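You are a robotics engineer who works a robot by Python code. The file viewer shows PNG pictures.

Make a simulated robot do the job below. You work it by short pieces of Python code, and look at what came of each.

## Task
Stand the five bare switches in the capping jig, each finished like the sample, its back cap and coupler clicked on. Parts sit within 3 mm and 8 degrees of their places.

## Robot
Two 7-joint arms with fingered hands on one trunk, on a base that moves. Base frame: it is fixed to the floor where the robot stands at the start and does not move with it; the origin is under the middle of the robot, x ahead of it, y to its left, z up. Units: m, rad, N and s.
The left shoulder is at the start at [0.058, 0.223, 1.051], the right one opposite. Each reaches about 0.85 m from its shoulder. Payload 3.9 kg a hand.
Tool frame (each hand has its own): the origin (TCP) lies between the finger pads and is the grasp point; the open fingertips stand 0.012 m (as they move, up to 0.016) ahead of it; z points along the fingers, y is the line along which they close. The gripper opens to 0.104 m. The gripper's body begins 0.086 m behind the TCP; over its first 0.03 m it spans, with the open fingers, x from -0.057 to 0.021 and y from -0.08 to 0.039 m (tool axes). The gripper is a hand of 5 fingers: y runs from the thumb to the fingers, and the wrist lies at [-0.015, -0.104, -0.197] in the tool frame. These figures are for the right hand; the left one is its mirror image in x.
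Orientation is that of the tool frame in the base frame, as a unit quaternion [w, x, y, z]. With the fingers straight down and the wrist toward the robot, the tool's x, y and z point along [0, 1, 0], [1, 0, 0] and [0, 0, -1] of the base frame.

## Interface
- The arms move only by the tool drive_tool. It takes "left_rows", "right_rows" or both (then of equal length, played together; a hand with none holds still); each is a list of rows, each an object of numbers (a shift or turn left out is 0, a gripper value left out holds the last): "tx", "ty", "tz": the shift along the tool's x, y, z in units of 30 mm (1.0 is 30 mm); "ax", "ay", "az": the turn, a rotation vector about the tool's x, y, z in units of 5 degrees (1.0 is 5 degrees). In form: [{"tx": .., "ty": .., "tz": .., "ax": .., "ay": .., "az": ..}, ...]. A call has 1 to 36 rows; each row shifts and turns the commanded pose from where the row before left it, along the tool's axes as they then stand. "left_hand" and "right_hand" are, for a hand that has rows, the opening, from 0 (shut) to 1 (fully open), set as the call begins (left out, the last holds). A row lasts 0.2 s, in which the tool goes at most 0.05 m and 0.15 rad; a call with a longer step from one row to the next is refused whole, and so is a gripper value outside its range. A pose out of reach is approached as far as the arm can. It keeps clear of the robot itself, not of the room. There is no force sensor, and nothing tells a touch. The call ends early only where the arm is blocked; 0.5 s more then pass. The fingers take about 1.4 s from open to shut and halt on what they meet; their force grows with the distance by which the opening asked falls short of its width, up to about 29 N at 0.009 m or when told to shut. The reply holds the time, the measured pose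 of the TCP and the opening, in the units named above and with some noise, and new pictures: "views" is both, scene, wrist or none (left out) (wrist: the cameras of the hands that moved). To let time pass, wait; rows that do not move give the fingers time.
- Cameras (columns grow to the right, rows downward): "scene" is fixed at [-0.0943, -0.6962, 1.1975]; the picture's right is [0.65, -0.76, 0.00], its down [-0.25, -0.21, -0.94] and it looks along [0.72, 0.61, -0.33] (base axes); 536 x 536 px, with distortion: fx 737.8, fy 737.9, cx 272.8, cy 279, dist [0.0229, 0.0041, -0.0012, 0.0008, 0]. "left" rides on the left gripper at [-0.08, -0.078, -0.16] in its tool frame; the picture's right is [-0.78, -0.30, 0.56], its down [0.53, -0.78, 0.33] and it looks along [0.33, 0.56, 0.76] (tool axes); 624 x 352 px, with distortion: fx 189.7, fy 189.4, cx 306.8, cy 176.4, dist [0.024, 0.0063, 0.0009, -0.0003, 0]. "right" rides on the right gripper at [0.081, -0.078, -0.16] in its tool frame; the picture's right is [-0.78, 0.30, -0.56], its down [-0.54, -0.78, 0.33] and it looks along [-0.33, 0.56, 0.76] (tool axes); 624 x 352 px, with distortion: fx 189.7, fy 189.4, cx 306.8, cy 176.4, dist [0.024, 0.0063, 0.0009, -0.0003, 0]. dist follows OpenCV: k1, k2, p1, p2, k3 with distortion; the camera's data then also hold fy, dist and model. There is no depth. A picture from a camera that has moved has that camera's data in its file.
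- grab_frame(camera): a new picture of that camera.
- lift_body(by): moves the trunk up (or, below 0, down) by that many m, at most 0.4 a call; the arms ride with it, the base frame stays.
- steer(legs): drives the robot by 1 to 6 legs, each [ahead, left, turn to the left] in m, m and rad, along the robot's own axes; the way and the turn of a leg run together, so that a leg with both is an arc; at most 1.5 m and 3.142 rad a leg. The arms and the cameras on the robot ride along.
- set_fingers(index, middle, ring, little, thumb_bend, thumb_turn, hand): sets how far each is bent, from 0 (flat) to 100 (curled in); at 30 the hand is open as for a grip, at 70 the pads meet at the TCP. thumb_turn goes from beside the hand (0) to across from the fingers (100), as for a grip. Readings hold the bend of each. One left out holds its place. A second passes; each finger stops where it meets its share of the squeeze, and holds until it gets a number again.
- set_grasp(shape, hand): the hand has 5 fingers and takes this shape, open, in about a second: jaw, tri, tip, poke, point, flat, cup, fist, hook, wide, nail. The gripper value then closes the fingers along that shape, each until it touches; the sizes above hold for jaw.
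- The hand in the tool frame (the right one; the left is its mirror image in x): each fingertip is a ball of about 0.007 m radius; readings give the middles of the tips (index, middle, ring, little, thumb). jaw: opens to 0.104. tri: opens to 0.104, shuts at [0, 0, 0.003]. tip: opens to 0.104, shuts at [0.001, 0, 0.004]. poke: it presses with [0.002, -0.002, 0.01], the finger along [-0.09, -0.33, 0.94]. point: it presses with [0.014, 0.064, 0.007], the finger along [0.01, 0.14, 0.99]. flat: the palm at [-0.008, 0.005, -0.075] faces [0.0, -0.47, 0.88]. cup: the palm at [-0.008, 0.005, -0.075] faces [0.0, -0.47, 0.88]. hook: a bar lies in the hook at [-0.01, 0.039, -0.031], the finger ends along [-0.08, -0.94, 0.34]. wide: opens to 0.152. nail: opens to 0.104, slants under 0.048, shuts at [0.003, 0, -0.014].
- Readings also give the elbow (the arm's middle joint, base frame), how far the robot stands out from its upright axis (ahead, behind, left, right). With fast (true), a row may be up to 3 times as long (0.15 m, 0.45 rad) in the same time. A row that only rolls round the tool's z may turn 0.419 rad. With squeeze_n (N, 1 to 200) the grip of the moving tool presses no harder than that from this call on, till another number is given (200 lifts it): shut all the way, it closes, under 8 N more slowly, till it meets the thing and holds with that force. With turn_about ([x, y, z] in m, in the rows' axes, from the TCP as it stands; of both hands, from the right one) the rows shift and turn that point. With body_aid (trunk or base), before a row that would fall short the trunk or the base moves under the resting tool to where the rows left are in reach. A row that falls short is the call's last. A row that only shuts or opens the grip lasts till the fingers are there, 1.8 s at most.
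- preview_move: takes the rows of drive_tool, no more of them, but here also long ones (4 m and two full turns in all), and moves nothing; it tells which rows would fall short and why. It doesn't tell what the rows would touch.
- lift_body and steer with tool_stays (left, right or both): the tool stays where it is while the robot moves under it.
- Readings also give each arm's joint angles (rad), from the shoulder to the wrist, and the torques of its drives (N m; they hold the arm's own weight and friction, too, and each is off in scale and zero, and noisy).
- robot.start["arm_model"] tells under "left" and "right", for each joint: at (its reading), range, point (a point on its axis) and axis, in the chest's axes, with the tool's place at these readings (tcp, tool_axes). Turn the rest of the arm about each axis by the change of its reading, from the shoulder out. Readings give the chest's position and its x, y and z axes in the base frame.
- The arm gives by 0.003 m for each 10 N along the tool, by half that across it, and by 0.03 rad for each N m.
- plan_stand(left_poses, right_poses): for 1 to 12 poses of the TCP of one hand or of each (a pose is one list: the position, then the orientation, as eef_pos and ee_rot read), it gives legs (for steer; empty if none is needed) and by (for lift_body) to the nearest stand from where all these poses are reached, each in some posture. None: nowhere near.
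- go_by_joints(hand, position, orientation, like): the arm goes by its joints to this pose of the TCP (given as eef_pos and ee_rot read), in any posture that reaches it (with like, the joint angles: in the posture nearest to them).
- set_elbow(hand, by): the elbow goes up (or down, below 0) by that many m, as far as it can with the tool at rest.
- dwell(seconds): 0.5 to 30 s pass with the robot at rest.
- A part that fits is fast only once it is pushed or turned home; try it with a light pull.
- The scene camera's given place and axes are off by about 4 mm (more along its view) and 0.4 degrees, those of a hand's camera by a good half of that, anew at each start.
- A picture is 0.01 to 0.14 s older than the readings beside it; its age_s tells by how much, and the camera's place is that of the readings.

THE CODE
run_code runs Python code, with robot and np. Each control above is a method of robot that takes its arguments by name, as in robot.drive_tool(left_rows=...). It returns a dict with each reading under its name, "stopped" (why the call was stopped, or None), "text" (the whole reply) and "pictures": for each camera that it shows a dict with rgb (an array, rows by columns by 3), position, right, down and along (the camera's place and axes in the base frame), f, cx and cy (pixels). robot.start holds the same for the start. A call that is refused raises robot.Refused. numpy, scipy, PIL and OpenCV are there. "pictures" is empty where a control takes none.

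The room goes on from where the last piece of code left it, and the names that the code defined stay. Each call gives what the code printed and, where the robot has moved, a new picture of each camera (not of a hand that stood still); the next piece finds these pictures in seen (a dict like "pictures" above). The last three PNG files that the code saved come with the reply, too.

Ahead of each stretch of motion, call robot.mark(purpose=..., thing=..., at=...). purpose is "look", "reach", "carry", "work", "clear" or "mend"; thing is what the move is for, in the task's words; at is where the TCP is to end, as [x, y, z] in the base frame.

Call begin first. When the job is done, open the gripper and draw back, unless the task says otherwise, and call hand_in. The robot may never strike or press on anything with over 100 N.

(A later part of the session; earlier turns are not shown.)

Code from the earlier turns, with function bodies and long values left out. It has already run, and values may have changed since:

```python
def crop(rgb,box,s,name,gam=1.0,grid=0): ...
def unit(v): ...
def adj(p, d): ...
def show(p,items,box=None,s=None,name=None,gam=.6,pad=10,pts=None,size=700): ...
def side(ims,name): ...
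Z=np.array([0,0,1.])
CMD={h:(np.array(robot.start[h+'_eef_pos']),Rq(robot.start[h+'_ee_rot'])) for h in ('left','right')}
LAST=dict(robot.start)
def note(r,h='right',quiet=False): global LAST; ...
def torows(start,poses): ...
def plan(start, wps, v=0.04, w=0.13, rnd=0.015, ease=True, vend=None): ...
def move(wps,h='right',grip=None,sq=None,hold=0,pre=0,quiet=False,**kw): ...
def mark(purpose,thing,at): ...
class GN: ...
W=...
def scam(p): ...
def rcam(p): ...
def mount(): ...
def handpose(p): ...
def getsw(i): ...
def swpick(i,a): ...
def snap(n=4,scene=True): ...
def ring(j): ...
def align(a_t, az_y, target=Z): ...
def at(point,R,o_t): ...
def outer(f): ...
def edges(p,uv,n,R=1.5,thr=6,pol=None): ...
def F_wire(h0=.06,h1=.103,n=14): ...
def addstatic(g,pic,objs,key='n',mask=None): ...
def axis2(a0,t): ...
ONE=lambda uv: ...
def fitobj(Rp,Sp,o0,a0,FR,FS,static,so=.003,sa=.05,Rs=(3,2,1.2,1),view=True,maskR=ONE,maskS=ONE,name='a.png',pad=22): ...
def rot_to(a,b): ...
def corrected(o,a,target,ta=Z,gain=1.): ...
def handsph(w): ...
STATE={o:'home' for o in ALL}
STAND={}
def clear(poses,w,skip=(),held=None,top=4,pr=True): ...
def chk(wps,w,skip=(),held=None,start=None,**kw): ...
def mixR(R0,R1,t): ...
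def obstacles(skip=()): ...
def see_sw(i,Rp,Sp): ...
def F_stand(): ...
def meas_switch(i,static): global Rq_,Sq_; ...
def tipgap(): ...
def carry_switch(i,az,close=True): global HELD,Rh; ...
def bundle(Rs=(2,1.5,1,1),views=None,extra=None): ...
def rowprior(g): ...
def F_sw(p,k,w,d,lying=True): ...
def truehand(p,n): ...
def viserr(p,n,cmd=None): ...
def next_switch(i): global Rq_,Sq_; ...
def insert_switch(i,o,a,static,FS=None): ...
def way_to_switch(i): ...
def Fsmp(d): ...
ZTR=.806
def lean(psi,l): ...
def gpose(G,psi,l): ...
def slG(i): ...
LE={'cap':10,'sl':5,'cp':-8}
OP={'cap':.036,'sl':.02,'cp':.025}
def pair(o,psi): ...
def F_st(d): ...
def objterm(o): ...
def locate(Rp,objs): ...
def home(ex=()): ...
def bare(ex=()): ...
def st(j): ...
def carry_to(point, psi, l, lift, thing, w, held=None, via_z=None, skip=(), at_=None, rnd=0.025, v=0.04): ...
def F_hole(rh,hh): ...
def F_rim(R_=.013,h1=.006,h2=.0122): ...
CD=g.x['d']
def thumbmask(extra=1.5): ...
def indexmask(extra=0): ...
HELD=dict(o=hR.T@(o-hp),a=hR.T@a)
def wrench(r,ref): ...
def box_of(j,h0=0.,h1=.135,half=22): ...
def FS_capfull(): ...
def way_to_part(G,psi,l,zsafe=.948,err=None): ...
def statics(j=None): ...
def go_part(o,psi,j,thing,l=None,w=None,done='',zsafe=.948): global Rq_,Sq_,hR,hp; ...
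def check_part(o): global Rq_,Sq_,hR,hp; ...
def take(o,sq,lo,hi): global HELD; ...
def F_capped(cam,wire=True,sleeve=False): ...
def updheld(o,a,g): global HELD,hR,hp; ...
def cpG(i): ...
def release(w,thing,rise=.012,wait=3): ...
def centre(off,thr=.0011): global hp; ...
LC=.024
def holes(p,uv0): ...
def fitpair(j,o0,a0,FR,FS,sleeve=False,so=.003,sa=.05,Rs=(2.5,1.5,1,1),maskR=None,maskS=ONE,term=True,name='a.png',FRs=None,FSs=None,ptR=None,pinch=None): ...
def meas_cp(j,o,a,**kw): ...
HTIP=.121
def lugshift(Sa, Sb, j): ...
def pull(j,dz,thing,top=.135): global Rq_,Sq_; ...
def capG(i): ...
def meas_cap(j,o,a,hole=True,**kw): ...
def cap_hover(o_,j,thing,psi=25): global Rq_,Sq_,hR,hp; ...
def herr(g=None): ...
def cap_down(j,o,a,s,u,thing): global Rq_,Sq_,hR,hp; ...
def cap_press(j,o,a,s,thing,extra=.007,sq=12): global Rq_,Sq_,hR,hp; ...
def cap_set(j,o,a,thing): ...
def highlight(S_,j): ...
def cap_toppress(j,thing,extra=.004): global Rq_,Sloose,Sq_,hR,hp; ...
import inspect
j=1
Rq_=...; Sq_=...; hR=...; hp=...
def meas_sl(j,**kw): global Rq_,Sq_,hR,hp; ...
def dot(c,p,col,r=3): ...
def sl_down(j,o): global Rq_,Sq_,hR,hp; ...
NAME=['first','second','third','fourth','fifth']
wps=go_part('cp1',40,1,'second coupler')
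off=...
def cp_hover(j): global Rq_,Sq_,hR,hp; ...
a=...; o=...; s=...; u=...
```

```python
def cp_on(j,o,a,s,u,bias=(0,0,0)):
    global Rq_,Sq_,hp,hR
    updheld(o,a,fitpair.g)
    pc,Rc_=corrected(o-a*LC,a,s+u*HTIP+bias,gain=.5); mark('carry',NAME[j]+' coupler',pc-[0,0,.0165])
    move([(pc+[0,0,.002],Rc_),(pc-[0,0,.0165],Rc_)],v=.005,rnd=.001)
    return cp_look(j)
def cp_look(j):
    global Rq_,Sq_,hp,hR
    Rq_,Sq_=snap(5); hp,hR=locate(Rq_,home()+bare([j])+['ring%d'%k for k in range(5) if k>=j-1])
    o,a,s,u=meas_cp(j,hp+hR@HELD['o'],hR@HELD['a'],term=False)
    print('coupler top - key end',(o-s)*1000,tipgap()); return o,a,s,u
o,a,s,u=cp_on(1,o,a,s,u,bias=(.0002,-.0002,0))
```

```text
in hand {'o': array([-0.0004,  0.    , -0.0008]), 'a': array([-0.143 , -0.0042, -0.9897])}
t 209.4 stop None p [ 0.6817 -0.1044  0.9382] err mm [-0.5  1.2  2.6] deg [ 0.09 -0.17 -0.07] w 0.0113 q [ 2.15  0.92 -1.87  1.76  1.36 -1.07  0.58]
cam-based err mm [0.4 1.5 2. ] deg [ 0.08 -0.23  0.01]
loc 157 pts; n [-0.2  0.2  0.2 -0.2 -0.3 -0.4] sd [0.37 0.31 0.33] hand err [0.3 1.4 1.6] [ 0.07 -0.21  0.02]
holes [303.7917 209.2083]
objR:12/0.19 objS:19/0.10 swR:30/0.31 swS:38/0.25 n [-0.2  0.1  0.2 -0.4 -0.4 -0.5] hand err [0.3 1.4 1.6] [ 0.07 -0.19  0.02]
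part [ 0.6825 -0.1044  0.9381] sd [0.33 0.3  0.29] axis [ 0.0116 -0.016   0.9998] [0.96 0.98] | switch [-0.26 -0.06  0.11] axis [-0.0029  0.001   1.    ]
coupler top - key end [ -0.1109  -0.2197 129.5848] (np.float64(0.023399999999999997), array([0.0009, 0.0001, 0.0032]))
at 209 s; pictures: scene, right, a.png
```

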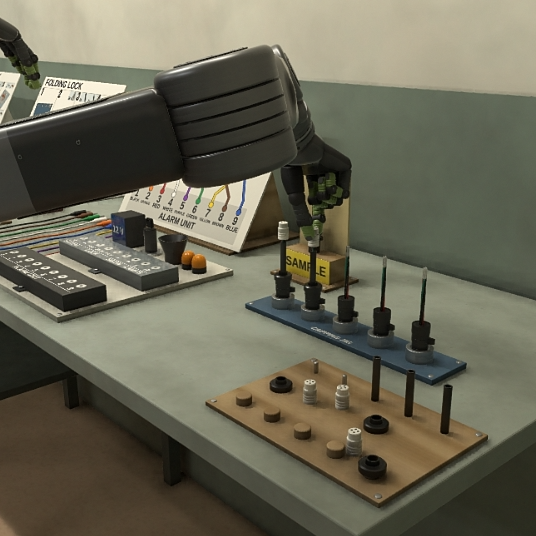

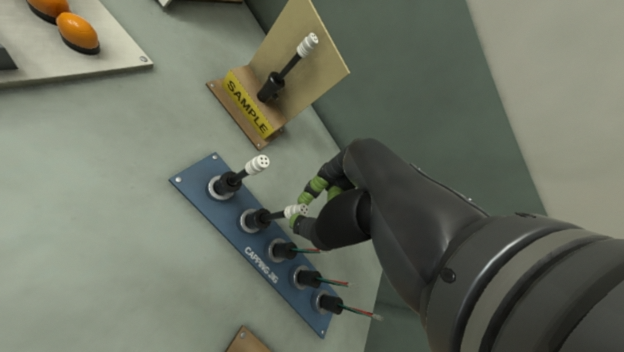

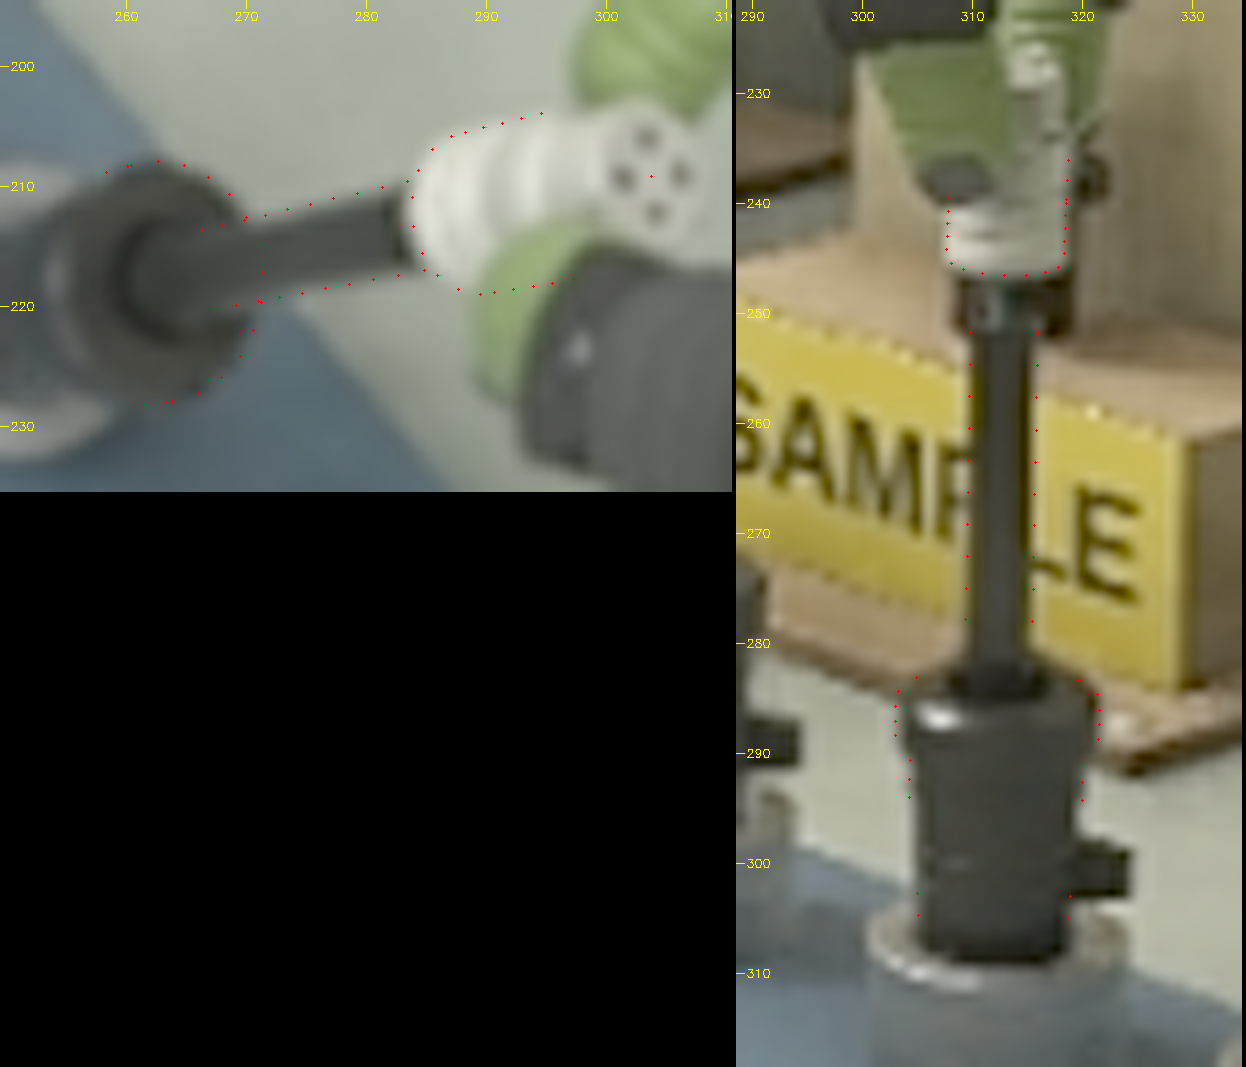

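```python
def cp_press(j,d=.008):
    p,R=CMD['right']; ref=dict(LAST); mark('work','press the '+NAME[j]+' coupler home',p-[0,0,d])
    move([(p-[0,0,d],R)],v=.0025,sq=10,grip=0,pre=1,hold=2); print('force',wrench(LAST,ref))
    return cp_look(j)
o,a,s,u=cp_press(1)
```

```text
t 211.1 stop None p [ 0.6831 -0.1041  0.933 ] err mm [0.9 1.5 5.4] deg [ 0.13 -0.65 -0.04] w 0.0101 q [ 2.14  0.92 -1.87  1.76  1.34 -1.06  0.59]
force [-0.5  0.4  5.2]
cam-based err mm [0.5 1.3 5.8] deg [ 0.21 -0.65  0.06]
loc 156 pts; n [-0.2 -0.2  0.5  0.3 -0.3 -0.2] sd [0.36 0.31 0.33] hand err [0.9 1.5 5.3] [ 0.22 -0.64  0.08]
holes [304.4167 208.4167]
objR:12/0.15 objS:19/0.21 swR:27/0.23 swS:38/0.25 n [-0.2 -0.2  0.5  0.5 -0.4 -0.2] hand err [0.9 1.5 5.3] [ 0.22 -0.64  0.09]
part [ 0.6838 -0.104   0.9347] sd [0.33 0.3  0.31] axis [ 0.013  -0.0129  0.9998] [0.96 0.98] | switch [0.13 0.06 0.08] axis [-0.001   0.0015  1.    ]
coupler top - key end [  0.7312   0.071  126.1887] (np.float64(0.0236), array([0.0013, 0.0011, 0.0036]))
at 211 s; pictures: scene, right, a.png
```

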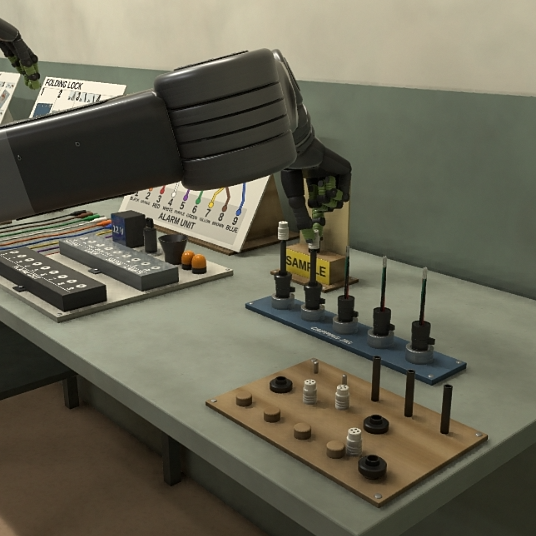

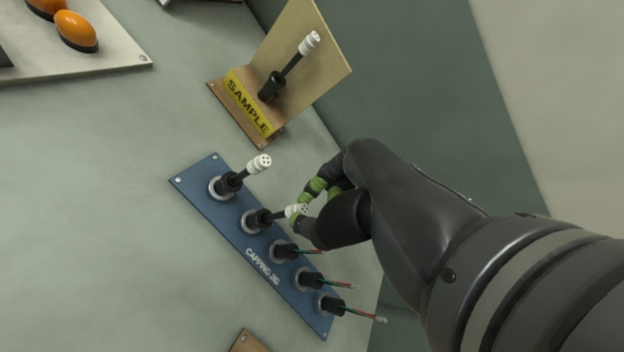

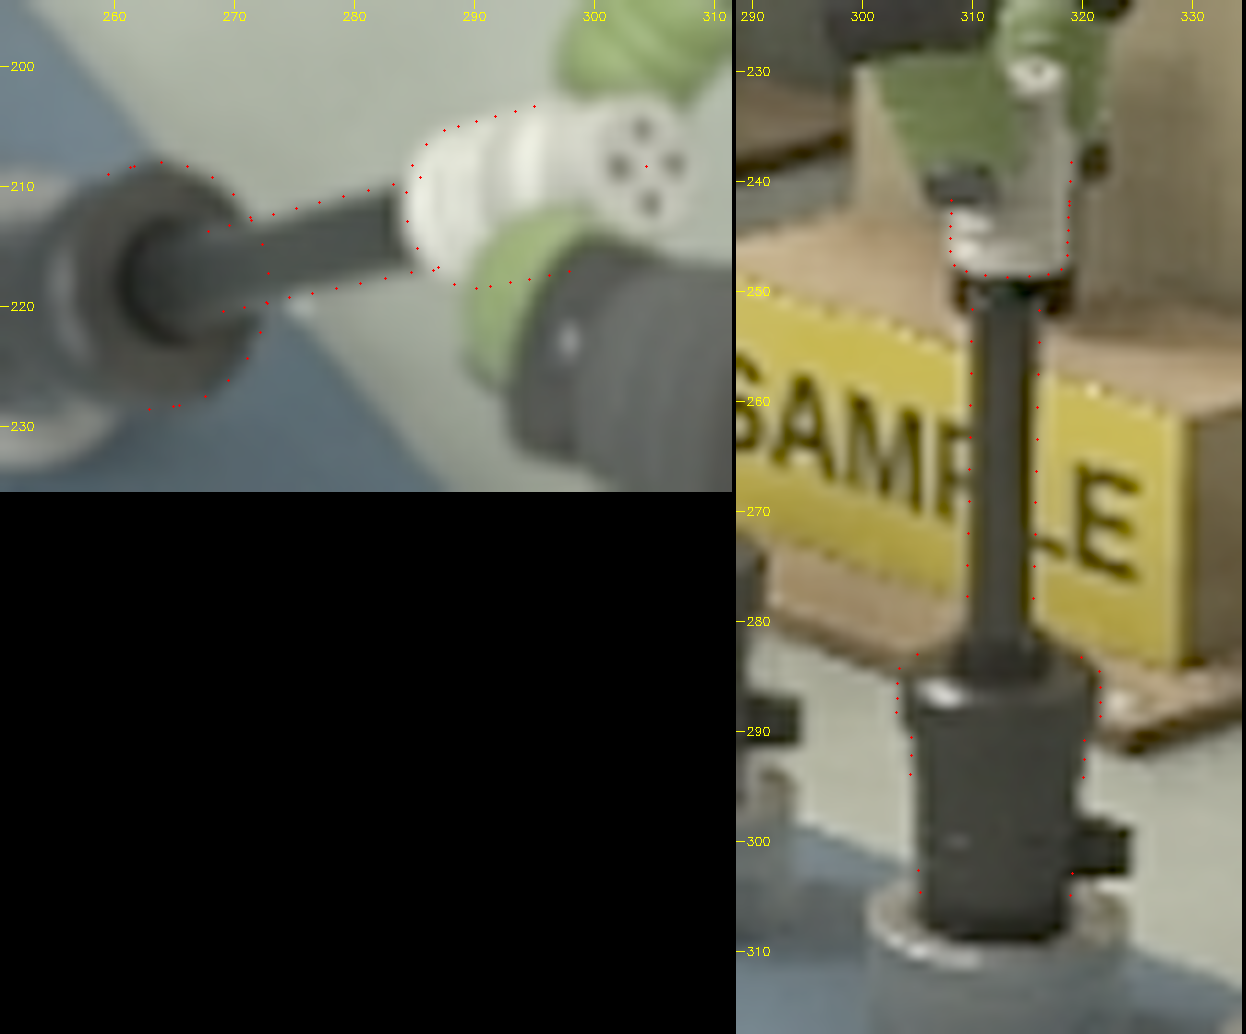

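```python
pull(1,.010,'second coupler')
```

```text
t 212.6 stop None p [ 0.6823 -0.1049  0.9371] err mm [ 0.1  0.7 -0.5] deg [-0.09 -0.02  0.  ] w 0.0101 q [ 2.15  0.92 -1.86  1.76  1.36 -1.08  0.58]
cam-based err mm [-1.1  0.7 -0.2] deg [-0.05  0.11 -0.07]
switch came up by 3.4 mm
at 213 s; pictures: scene, right, b.png
```

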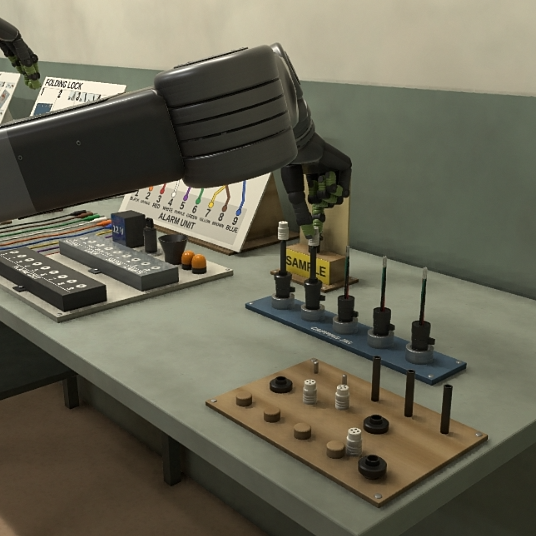

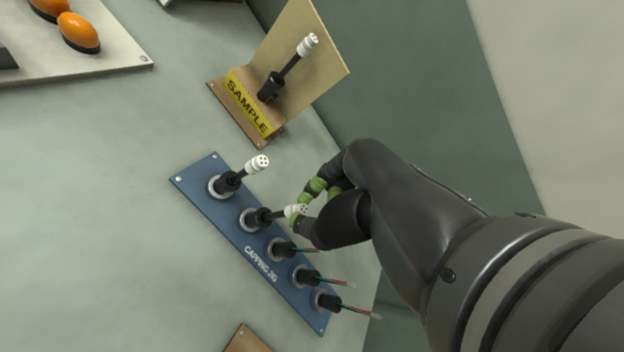

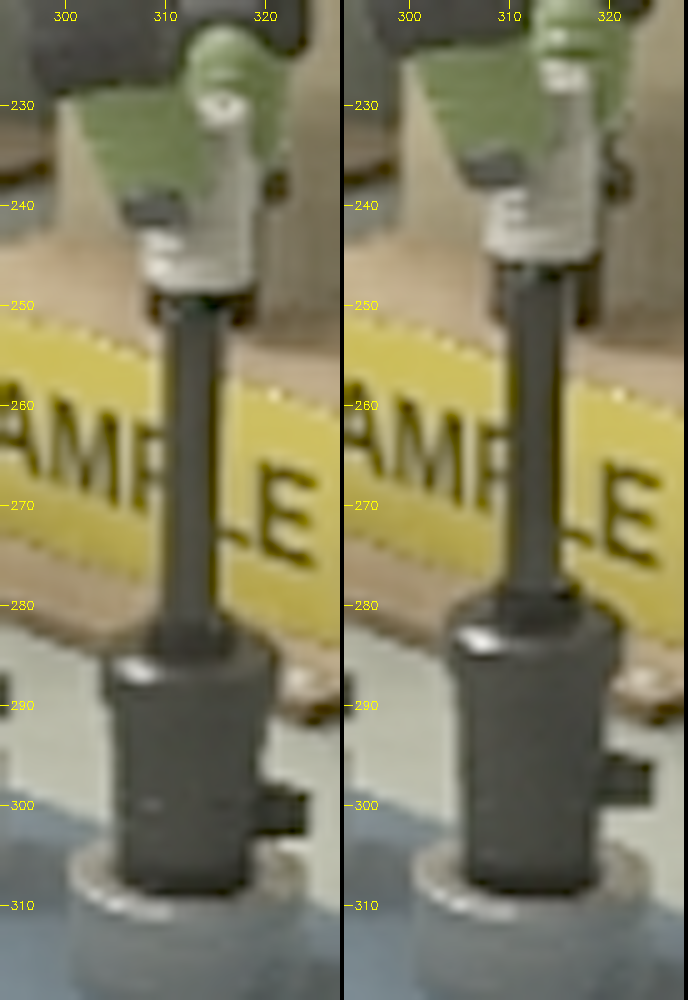

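```python
p,R=CMD['right']; mark('work','second coupler',p-[0,0,.0042])
move([(p-[0,0,.0042],R)],v=.004,quiet=True)
STAND[1]='cp'
release(.035,'second coupler',rise=.02)
print(LE,OP,capG(1))
wps=go_part('cap1',25,2,'third back cap',zsafe=.96)
```

```text
{'cap': 10, 'sl': 5, 'cp': -8} {'cap': 0.036, 'sl': 0.02, 'cp': 0.025} [ 0.491  -0.2067  0.8128]
clear mm: cp0-rD 12.7 @62, post-thIP 19.8 @62, st1-ixT 24.1 @4, cp2-lD 27.4 @62 of 63
10 rows: every row is in reach
right fingertips at the last pose, as now bent (base frame): [[0.514, -0.196, 0.813], [0.495, -0.224, 0.861], [0.5, -0.241, 0.866], [0.504, -0.253, 0.871], [0.469, -0.217, 0.814]]
at 216 s; pictures: scene, right
```

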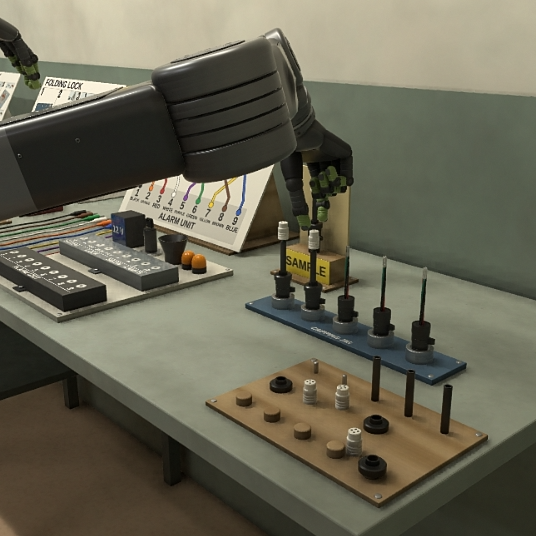

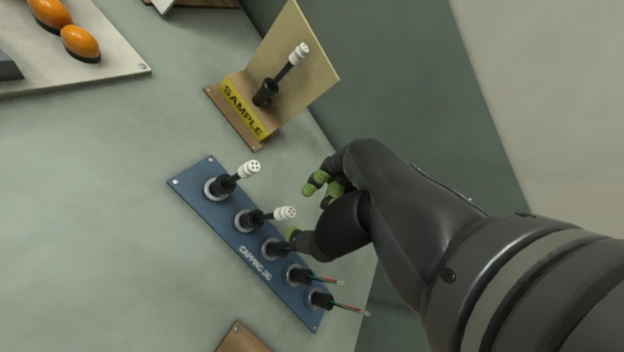

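```python
move(wps,rnd=.015); off=check_part('cap1')
t=np.array(LAST['right_fingertips']); print('balls over tray mm',((hp+hR@t[0])[2]-ZTR)*1000,((hp+hR@t[4])[2]-ZTR)*1000)
```

```text
t 218.6 stop None p [ 0.4912 -0.2076  0.818 ] err mm [-0.5 -0.   2.1] deg [-0.02 -0.05 -0.09] w 0.0352 q [ 1.9   1.64 -1.86  1.98  1.86 -0.87 -0.3 ]
cam-based err mm [-0.3  0.9  3.5] deg [ 0.02 -0.12 -0.11]
loc 135 pts; n [-0.9  0.8  0.7 -1.  -0.2  0.9] sd [0.26 0.32 0.24] hand err [-1.   0.9  2.2] [ 0.02 -0.07 -0.17]
part - pinch (tool mm) [-1.   0.6  1.3] gap 0.0508 elbow [0.1164, -0.3397, 1.0453]
balls over tray mm 8.369872509802923 8.136352256264079
at 219 s; pictures: scene, right, a.png
```

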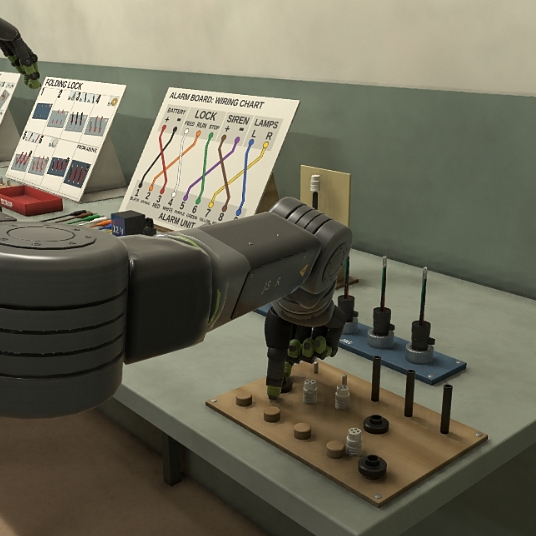

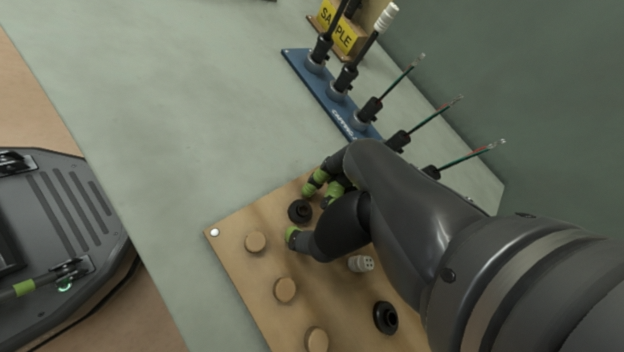

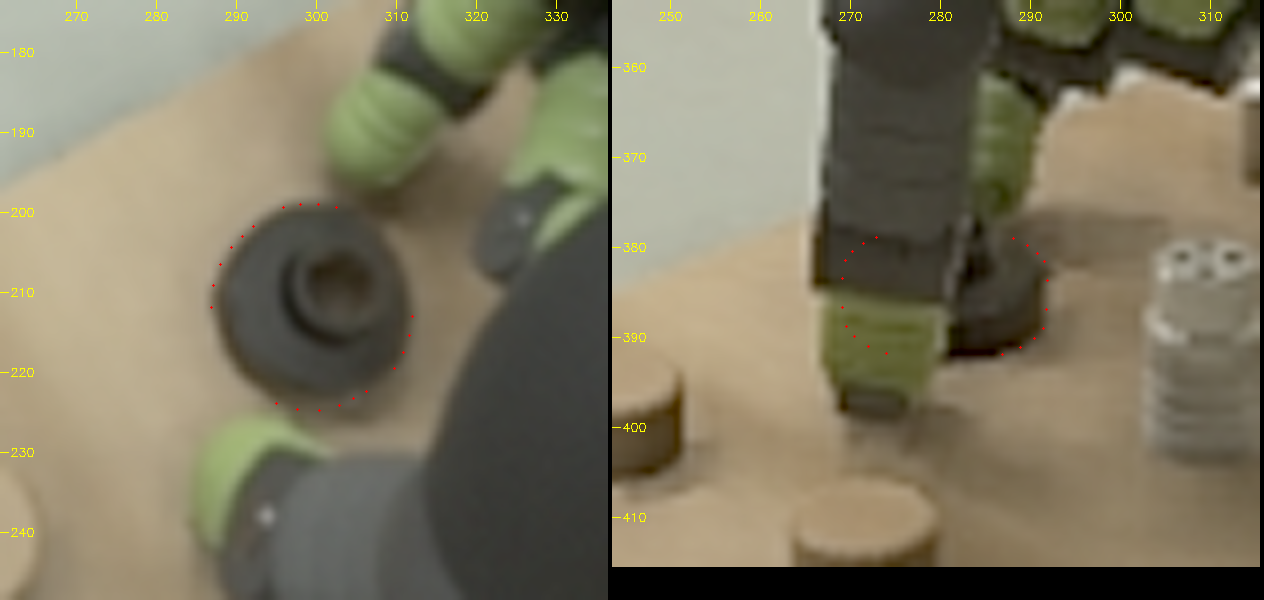

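```python
p,R=CMD['right']; d=hR@np.array([off[0],0,0]); d[2]=-.0028; ref=dict(LAST)
move([(p+d,R)],v=.003); print(wrench(LAST,ref))
Rq_,Sq_=snap(4); hp,hR=locate(Rq_,home(['cap1'])+bare())
t=np.array(LAST['right_fingertips']); print('balls over tray mm',((hp+hR@t[0])[2]-ZTR)*1000,((hp+hR@t[4])[2]-ZTR)*1000)
ok=take('cap1',8,.033,.041); print(ok,wrench(LAST,ref))
Rq_,Sq_=snap(4); hp,hR=locate(Rq_,home(['cap1'])+bare())
t=np.array(LAST['right_fingertips']); print('balls over tray mm',((hp+hR@t[0])[2]-ZTR)*1000,((hp+hR@t[4])[2]-ZTR)*1000)
side([crop(Rq_['rgb'],(270,175,345,250),8,None,.55,10),crop(Sq_['rgb'],(255,360,305,410),12,None,.55,10)],'a.png')
```

```text
t 219.2 stop None p [ 0.4915 -0.2099  0.8177] err mm [-0.6 -1.4  4.6] deg [-0.02 -0.04 -0.24] w 0.0372 q [ 1.9   1.64 -1.86  1.97  1.86 -0.88 -0.3 ]
[-0.7  0.3  3.2]
cam-based err mm [-1.5  0.4  5.4] deg [-0.11 -0.02 -0.12]
loc 132 pts; n [-0.3 -0.1  0.9  0.1  0.1  0.6] sd [0.26 0.32 0.24] hand err [-1.1  0.8  4.6] [-0.09 -0.02 -0.15]
balls over tray mm 9.12683261802405 9.68887478108471
t 220.5 stop None p [ 0.4907 -0.2092  0.8181] err mm [-1.4 -0.7  5. ] deg [-0.31  0.14 -0.22] w 0.0125 q [ 1.9   1.64 -1.86  1.97  1.86 -0.88 -0.3 ]
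tips 0.0375 [ 0.0002 -0.0052  0.0046] [0.0003, 0.0136, 0.0051] [0.0001, -0.0239, 0.004]
True [-2.5 -1.2  6.5]
cam-based err mm [-2.5 -0.7  4.2] deg [-0.32  0.18 -0.21]
loc 132 pts; n [ 0.3 -1.4 -0.2  0.8  0.5 -0.8] sd [0.26 0.33 0.24] hand err [-1.6  0.3  5.2] [-0.33  0.12 -0.17]
balls over tray mm 7.287495466851812 8.50193529043164
at 221 s; pictures: scene, right, a.png
```

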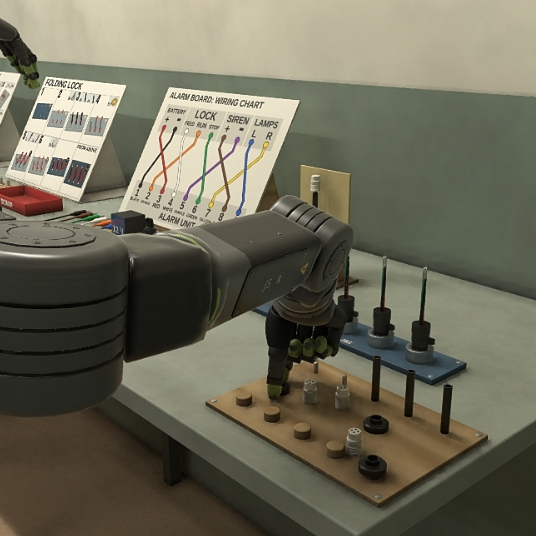

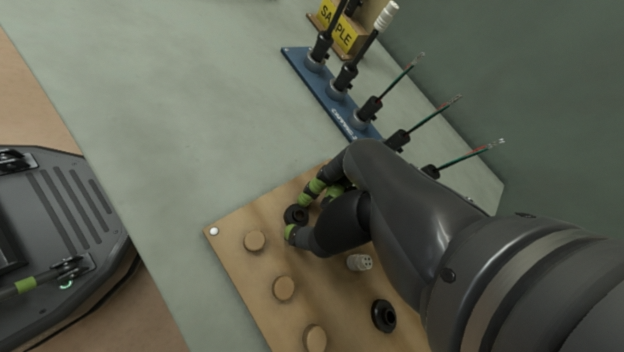

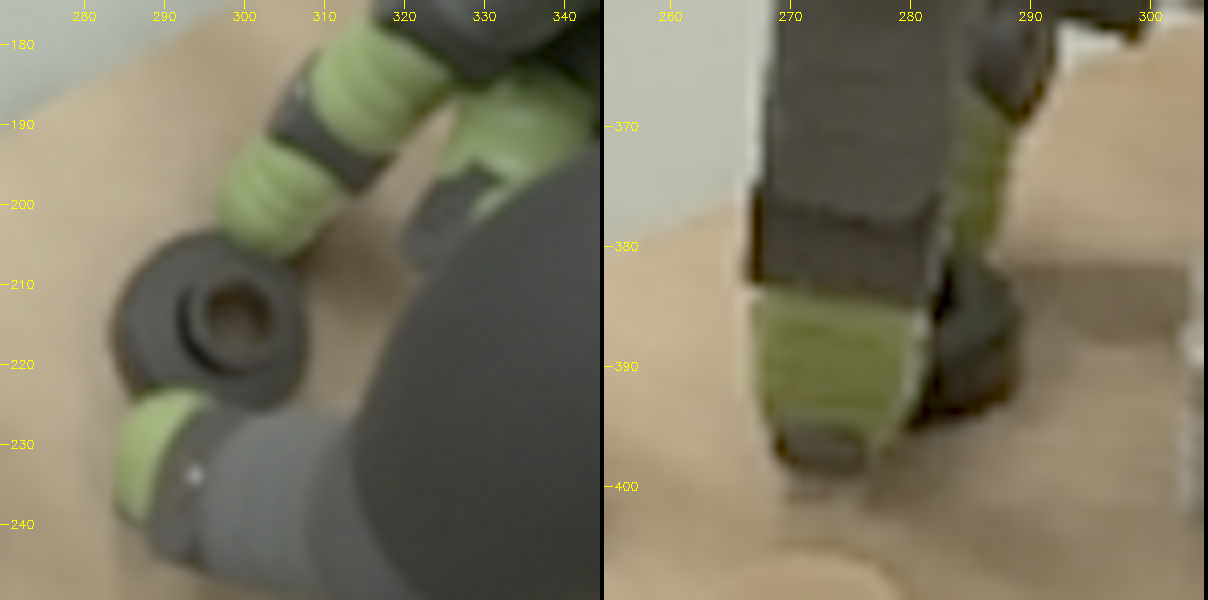

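```python
p,R=CMD['right']; mark('carry','third back cap',st(2)+[0,0,HTIP+.02])
move([(p+[0,0,.018],R)],v=.005); print(tipgap(),LAST['right_fingertips'][0],LAST['right_fingertips'][4])
Rq_,Sq_=snap(4); hp,hR=locate(Rq_,home(['cap1'])+bare())
side([crop(Rq_['rgb'],(270,175,345,250),8,None,.55,10),crop(Sq_['rgb'],(255,345,305,410),12,None,.55,10)],'a.png')
```

```text
t 222.6 stop None p [ 0.4929 -0.2076  0.8316] err mm [0.8 0.9 0.5] deg [-0.02 -0.04 -0.24] w 0.0117 q [ 1.92  1.65 -1.83  1.98  1.87 -0.92 -0.29]
(np.float64(0.0224), array([ 0.0014, -0.0034,  0.0024])) [0.0014, 0.0078, 0.0028] [0.0013, -0.0146, 0.0021]
cam-based err mm [-0.   0.9  0.6] deg [ 0.06 -0.03 -0.19]
loc 124 pts; n [-0.2  0.1  0.8 -0.5 -0.3  0. ] sd [0.27 0.34 0.25] hand err [ 0.1  1.  -0.2] [ 0.05  0.   -0.2 ]
at 223 s; pictures: scene, right, a.png
```

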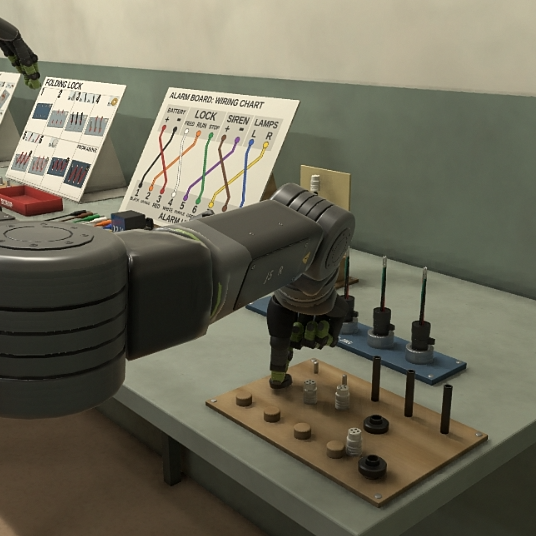

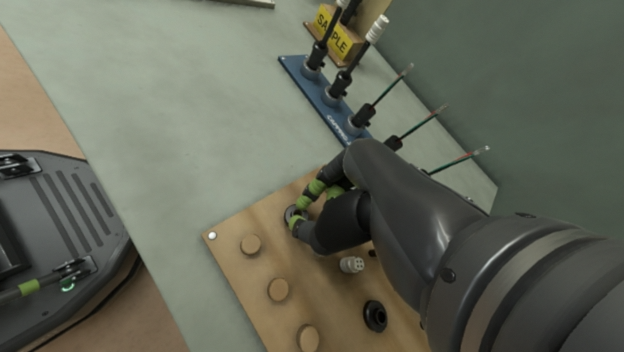

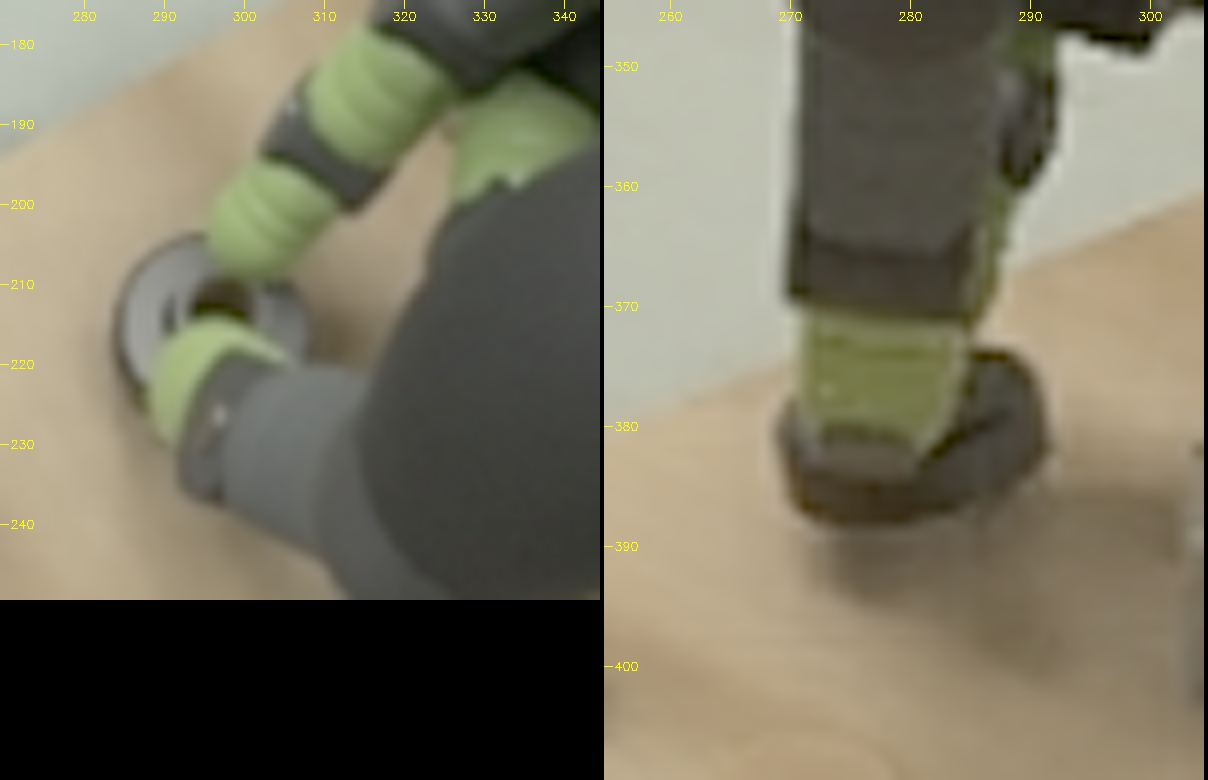

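```python
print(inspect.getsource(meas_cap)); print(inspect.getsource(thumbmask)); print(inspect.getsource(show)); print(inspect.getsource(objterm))
for n in ('FRcap','FScap'): print(n,globals().get(n))
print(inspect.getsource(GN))
Rq_,Sq_=snap(10)
side([crop(Rq_['rgb'],(275,195,320,240),16,None,.45,10),crop(Sq_['rgb'],(262,362,300,400),19,None,.4,10)],'a.png')
```

```text
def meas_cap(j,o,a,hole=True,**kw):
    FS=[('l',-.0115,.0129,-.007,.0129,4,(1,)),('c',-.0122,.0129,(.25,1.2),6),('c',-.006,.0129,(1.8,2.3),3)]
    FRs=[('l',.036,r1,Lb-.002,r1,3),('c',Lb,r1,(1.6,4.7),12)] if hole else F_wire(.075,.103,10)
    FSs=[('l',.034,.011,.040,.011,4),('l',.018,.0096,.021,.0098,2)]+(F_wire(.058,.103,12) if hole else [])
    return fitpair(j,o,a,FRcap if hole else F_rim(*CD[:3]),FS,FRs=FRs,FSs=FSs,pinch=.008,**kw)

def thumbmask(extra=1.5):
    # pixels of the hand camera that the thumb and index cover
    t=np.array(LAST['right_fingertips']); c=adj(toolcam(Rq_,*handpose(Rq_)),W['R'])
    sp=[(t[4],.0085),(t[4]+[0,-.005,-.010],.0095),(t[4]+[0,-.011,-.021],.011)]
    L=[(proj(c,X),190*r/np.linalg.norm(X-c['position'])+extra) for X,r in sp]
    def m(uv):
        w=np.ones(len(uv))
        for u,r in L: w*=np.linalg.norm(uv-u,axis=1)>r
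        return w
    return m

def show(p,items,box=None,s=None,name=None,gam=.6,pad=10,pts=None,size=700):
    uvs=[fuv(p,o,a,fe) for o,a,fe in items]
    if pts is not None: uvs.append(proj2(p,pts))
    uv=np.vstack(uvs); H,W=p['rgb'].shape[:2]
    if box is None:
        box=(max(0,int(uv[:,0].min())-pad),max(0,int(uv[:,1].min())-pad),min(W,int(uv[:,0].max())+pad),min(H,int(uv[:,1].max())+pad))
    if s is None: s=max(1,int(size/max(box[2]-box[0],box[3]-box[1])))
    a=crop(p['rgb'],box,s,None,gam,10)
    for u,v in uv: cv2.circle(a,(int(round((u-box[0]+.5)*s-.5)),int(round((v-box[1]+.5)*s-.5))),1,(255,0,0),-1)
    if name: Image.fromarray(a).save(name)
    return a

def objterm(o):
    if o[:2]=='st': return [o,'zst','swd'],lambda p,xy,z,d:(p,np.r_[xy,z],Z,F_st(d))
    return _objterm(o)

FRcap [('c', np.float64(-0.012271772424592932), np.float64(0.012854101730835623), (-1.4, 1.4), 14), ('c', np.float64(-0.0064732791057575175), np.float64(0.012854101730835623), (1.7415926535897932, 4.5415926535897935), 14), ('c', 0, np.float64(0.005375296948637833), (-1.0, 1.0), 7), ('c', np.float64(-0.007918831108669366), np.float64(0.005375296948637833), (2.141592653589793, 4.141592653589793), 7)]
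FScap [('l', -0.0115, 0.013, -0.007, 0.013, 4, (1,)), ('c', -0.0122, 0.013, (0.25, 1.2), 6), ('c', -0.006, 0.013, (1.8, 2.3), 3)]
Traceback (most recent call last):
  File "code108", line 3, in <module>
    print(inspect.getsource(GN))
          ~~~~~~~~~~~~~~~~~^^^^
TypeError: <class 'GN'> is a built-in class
at 223 s; pictures: none, as the robot has not moved
```

```python
print(CD)
Rq_,Sq_=snap(10); hp,hR=locate(Rq_,home(['cap1'])+bare())
side([crop(Rq_['rgb'],(275,195,320,240),16,None,.45,10),crop(Sq_['rgb'],(262,362,300,400),19,None,.4,10)],'a.png')
```

```text
[0.0129 0.0065 0.0123 0.0054 0.0079]
cam-based err mm [-0.   0.9  0.6] deg [ 0.06 -0.03 -0.19]
loc 124 pts; n [-0.2  0.1  0.8 -0.5 -0.3 -0. ] sd [0.27 0.34 0.25] hand err [ 0.2  1.  -0.2] [ 0.05  0.   -0.2 ]
at 223 s; pictures: a.png
```

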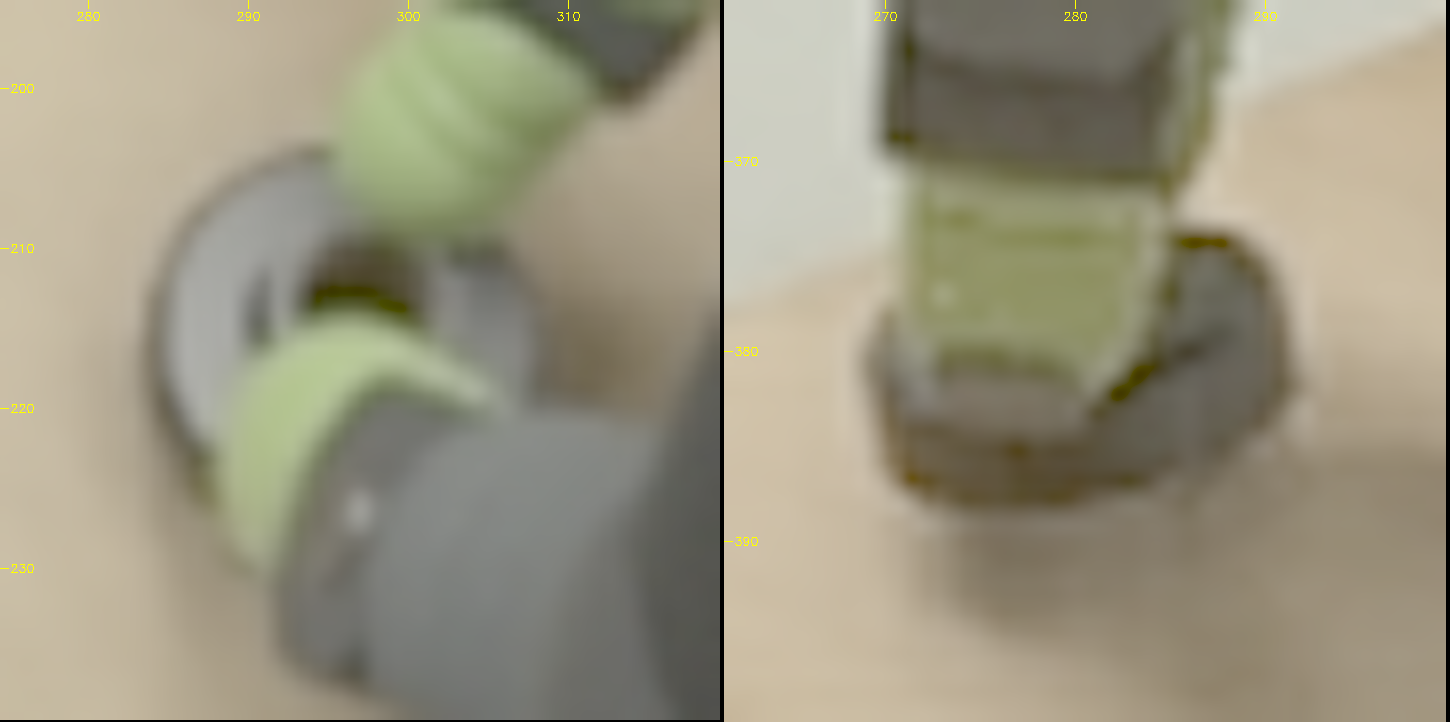

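```python
def fitcap(o0,a0,FR,FS,Rs=(2.5,2,1.5,1,1),so=.003,sa=.15):
    g=GN(); g.var('o',o0,so); g.var('t',[0,0],sa); g.var('br',[0],.2); g.var('bs',[0],.2)
    cam=adj(Rq_,W['R']+locate.n)
    g.edge(['o','t'],lambda o,t:(cam,o,axis2(a0,t),FR),'R','br',mask=thumbmask()); g.edge(['o','t'],lambda o,t:(scam(Sq_),o,axis2(a0,t),FS),'S','bs',mask=ONE)
    g.solve(Rs); o=g.x['o']; a=axis2(a0,g.x['t'])
    print([(t['n'],round(t['rms'],2)) for t in g.T],'o',o,(g.sd['o']*1000).round(2),'a',a,np.degrees(g.sd['t']).round(1))
    side([show(cam,[(o,a,FR)],pad=8,size=650,pts=o),show(scam(Sq_),[(o,a,FS)],pad=8,size=650,pts=o)],'a.png'); return o,a
gap,mid_=tipgap(); P=hp+hR@mid_
a0=unit(Z+.22*np.array([-.42,.9,0]))
FR=[('c',-.0123,.01285,(-1.3,1.3),12),('c',-.0065,.01285,(2.4,3.9),8)]
FS=[('c',-.0123,.0129,(-1.4,1.4),14),('l',-.0115,.0129,-.007,.0129,3),('c',-.0063,.0129,(1.7,2.4),4)]
o,a=fitcap(P-a0*.001,a0,FR,FS)
t=np.array(LAST['right_fingertips'])
print('tool',hR.T@(o-hp),hR.T@a,'ball above top',(hp+hR@t[0]-o)@a,(hp+hR@t[4]-o)@a,'lowest over tray',(o-a*.0123)[2]-.0129*np.hypot(a[0],a[1])-ZTR)
```

```text
[(10, np.float64(0.2)), (24, np.float64(0.14))] o [ 0.4877 -0.2064  0.8245] [0.49 0.52 0.44] a [-0.1185  0.1765  0.9771] [1.5 2.4]
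tool [ 0.0018 -0.0037  0.0068] [ 0.3772 -0.0332 -0.9255] ball above top 0.003161054077713599 0.004515049817478673 lowest over tray 0.003786436830873985
at 223 s; pictures: a.png
```

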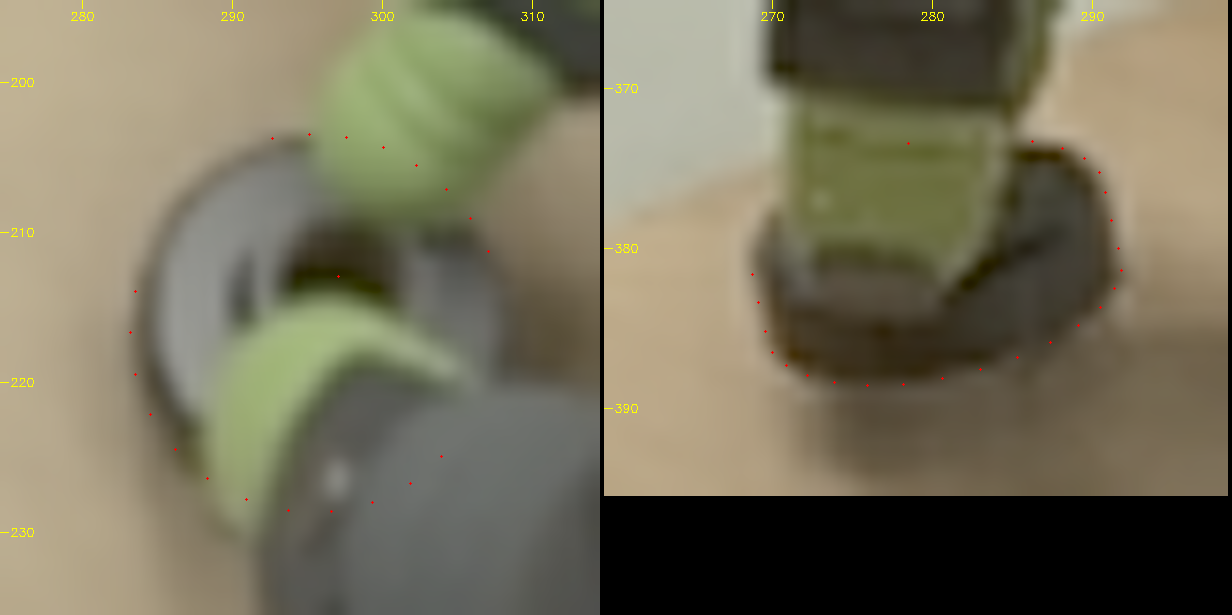

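```python
p,R=CMD['right']; mark('mend','third back cap',p-[0,0,.0065])
move([(p-[0,0,.0065],R)],v=.004,quiet=True)
move([(p+[0,0,.006],R)],grip=.036/.104,pre=2,v=.008,quiet=True)
r=robot.set_grasp(shape='nail',hand='right'); note(r); print(np.array(LAST['right_fingertips']))
Rq_,Sq_=snap(5); STATE['cap1']='home'; hp,hR=locate(Rq_,home(['cap1'])+bare())
FRf=F_rim(*CD[:3]); FSf=[('c',-.0123,.0129,(-1.4,1.4),14),('l',-.0115,.0129,-.007,.0129,3),('c',-.0063,.0129,(1.7,2.4),4),('c',-.0063,.0129,(-2.4,-1.7),4)]
o,a=fitcap(np.array([.488,-.207,ZTR+.0123]),Z,FRf,FSf,sa=.01)
```

```text
t 226.8 stop None p [ 0.4918 -0.207   0.8391] err mm [-0.3  1.5  2. ] deg [-0.02 -0.05 -0.09] w 0.0928 q [ 1.92  1.65 -1.8   1.98  1.87 -0.94 -0.28]
[[ 0.      0.0582  0.0017]
 [-0.0089 -0.0039 -0.0472]
 [-0.0252 -0.0068 -0.0556]
 [-0.0361 -0.0078 -0.0615]
 [-0.0007 -0.0593  0.0022]]
cam-based err mm [-0.6  0.8  1.9] deg [ 0.06 -0.06 -0.16]
loc 123 pts; n [-0.1 -0.7  1.4  0.3 -0.4 -0.2] sd [0.28 0.34 0.26] hand err [0.4 1.6 1. ] [ 0.08 -0.05 -0.13]
[(27, np.float64(0.15)), (19, np.float64(0.18))] o [ 0.4886 -0.2085  0.8178] [0.23 0.18 0.29] a [-0.0045 -0.0006  1.    ] [0.5 0.6]
at 229 s; pictures: scene, right, a.png
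```

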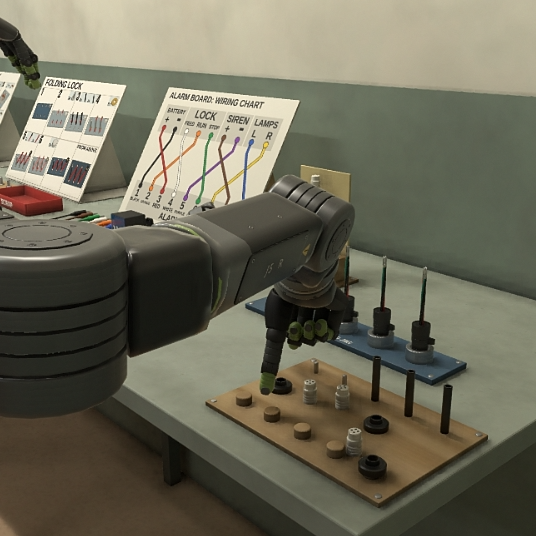

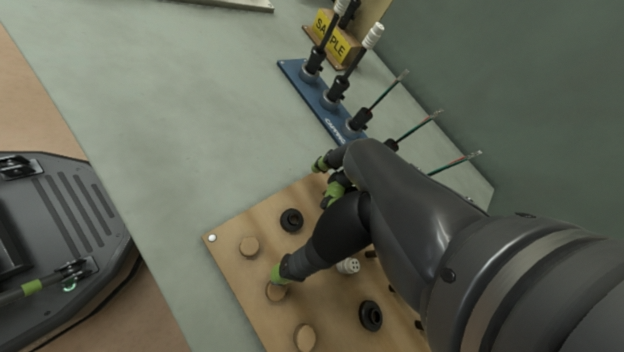

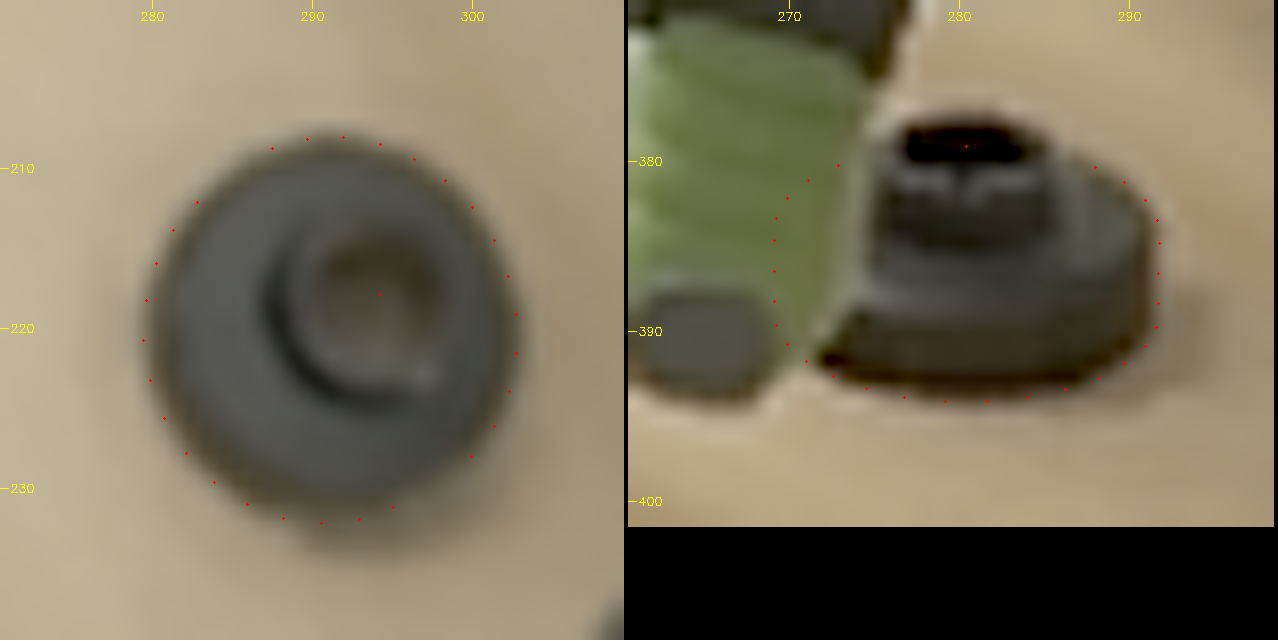

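```python
W['cap1']=o[:2].copy()
p,R=CMD['right']; G=np.r_[W['cap1'],ZTR+.008]
mark('mend','third back cap',G)
pt=np.r_[W['cap1'],ZTR+.024]-R@np.array([.001,-.0005,.002])-[0,.001,.001]
move([(pt,R)],grip=.036/.104,v=.004,hold=3); print(np.array(LAST['right_fingertips']))
Rq_,Sq_=snap(5); hp,hR=locate(Rq_,home(['cap1'])+bare())
t=np.array(LAST['right_fingertips']); print('balls over tray mm',((hp+hR@t[0])[2]-ZTR)*1000,((hp+hR@t[4])[2]-ZTR)*1000)
side([crop(Rq_['rgb'],(270,165,345,250),8,None,.55,10),crop(Sq_['rgb'],(255,345,305,410),12,None,.55,10)],'a.png')
```

```text
t 230.9 stop None p [ 0.4898 -0.2105  0.8299] err mm [ 0.1 -0.  -0.9] deg [-0.02 -0.05 -0.09] w 0.0348 q [ 1.9   1.66 -1.81  1.98  1.87 -0.92 -0.3 ]
[[ 0.002   0.023  -0.0149]
 [-0.009  -0.0044 -0.0479]
 [-0.0252 -0.0068 -0.0556]
 [-0.0362 -0.0071 -0.0632]
 [ 0.0003 -0.0243 -0.015 ]]
cam-based err mm [-0.6  0.3 -0.7] deg [-0.06  0.05 -0.09]
loc 122 pts; n [-0.2 -0.6  0.1  0.7  0.6  0.9] sd [0.28 0.34 0.26] hand err [-0.2  0.9 -0.5] [-0.02  0.   -0.13]
balls over tray mm 39.323926739967206 39.13545393516571
at 231 s; pictures: scene, right, a.png
```

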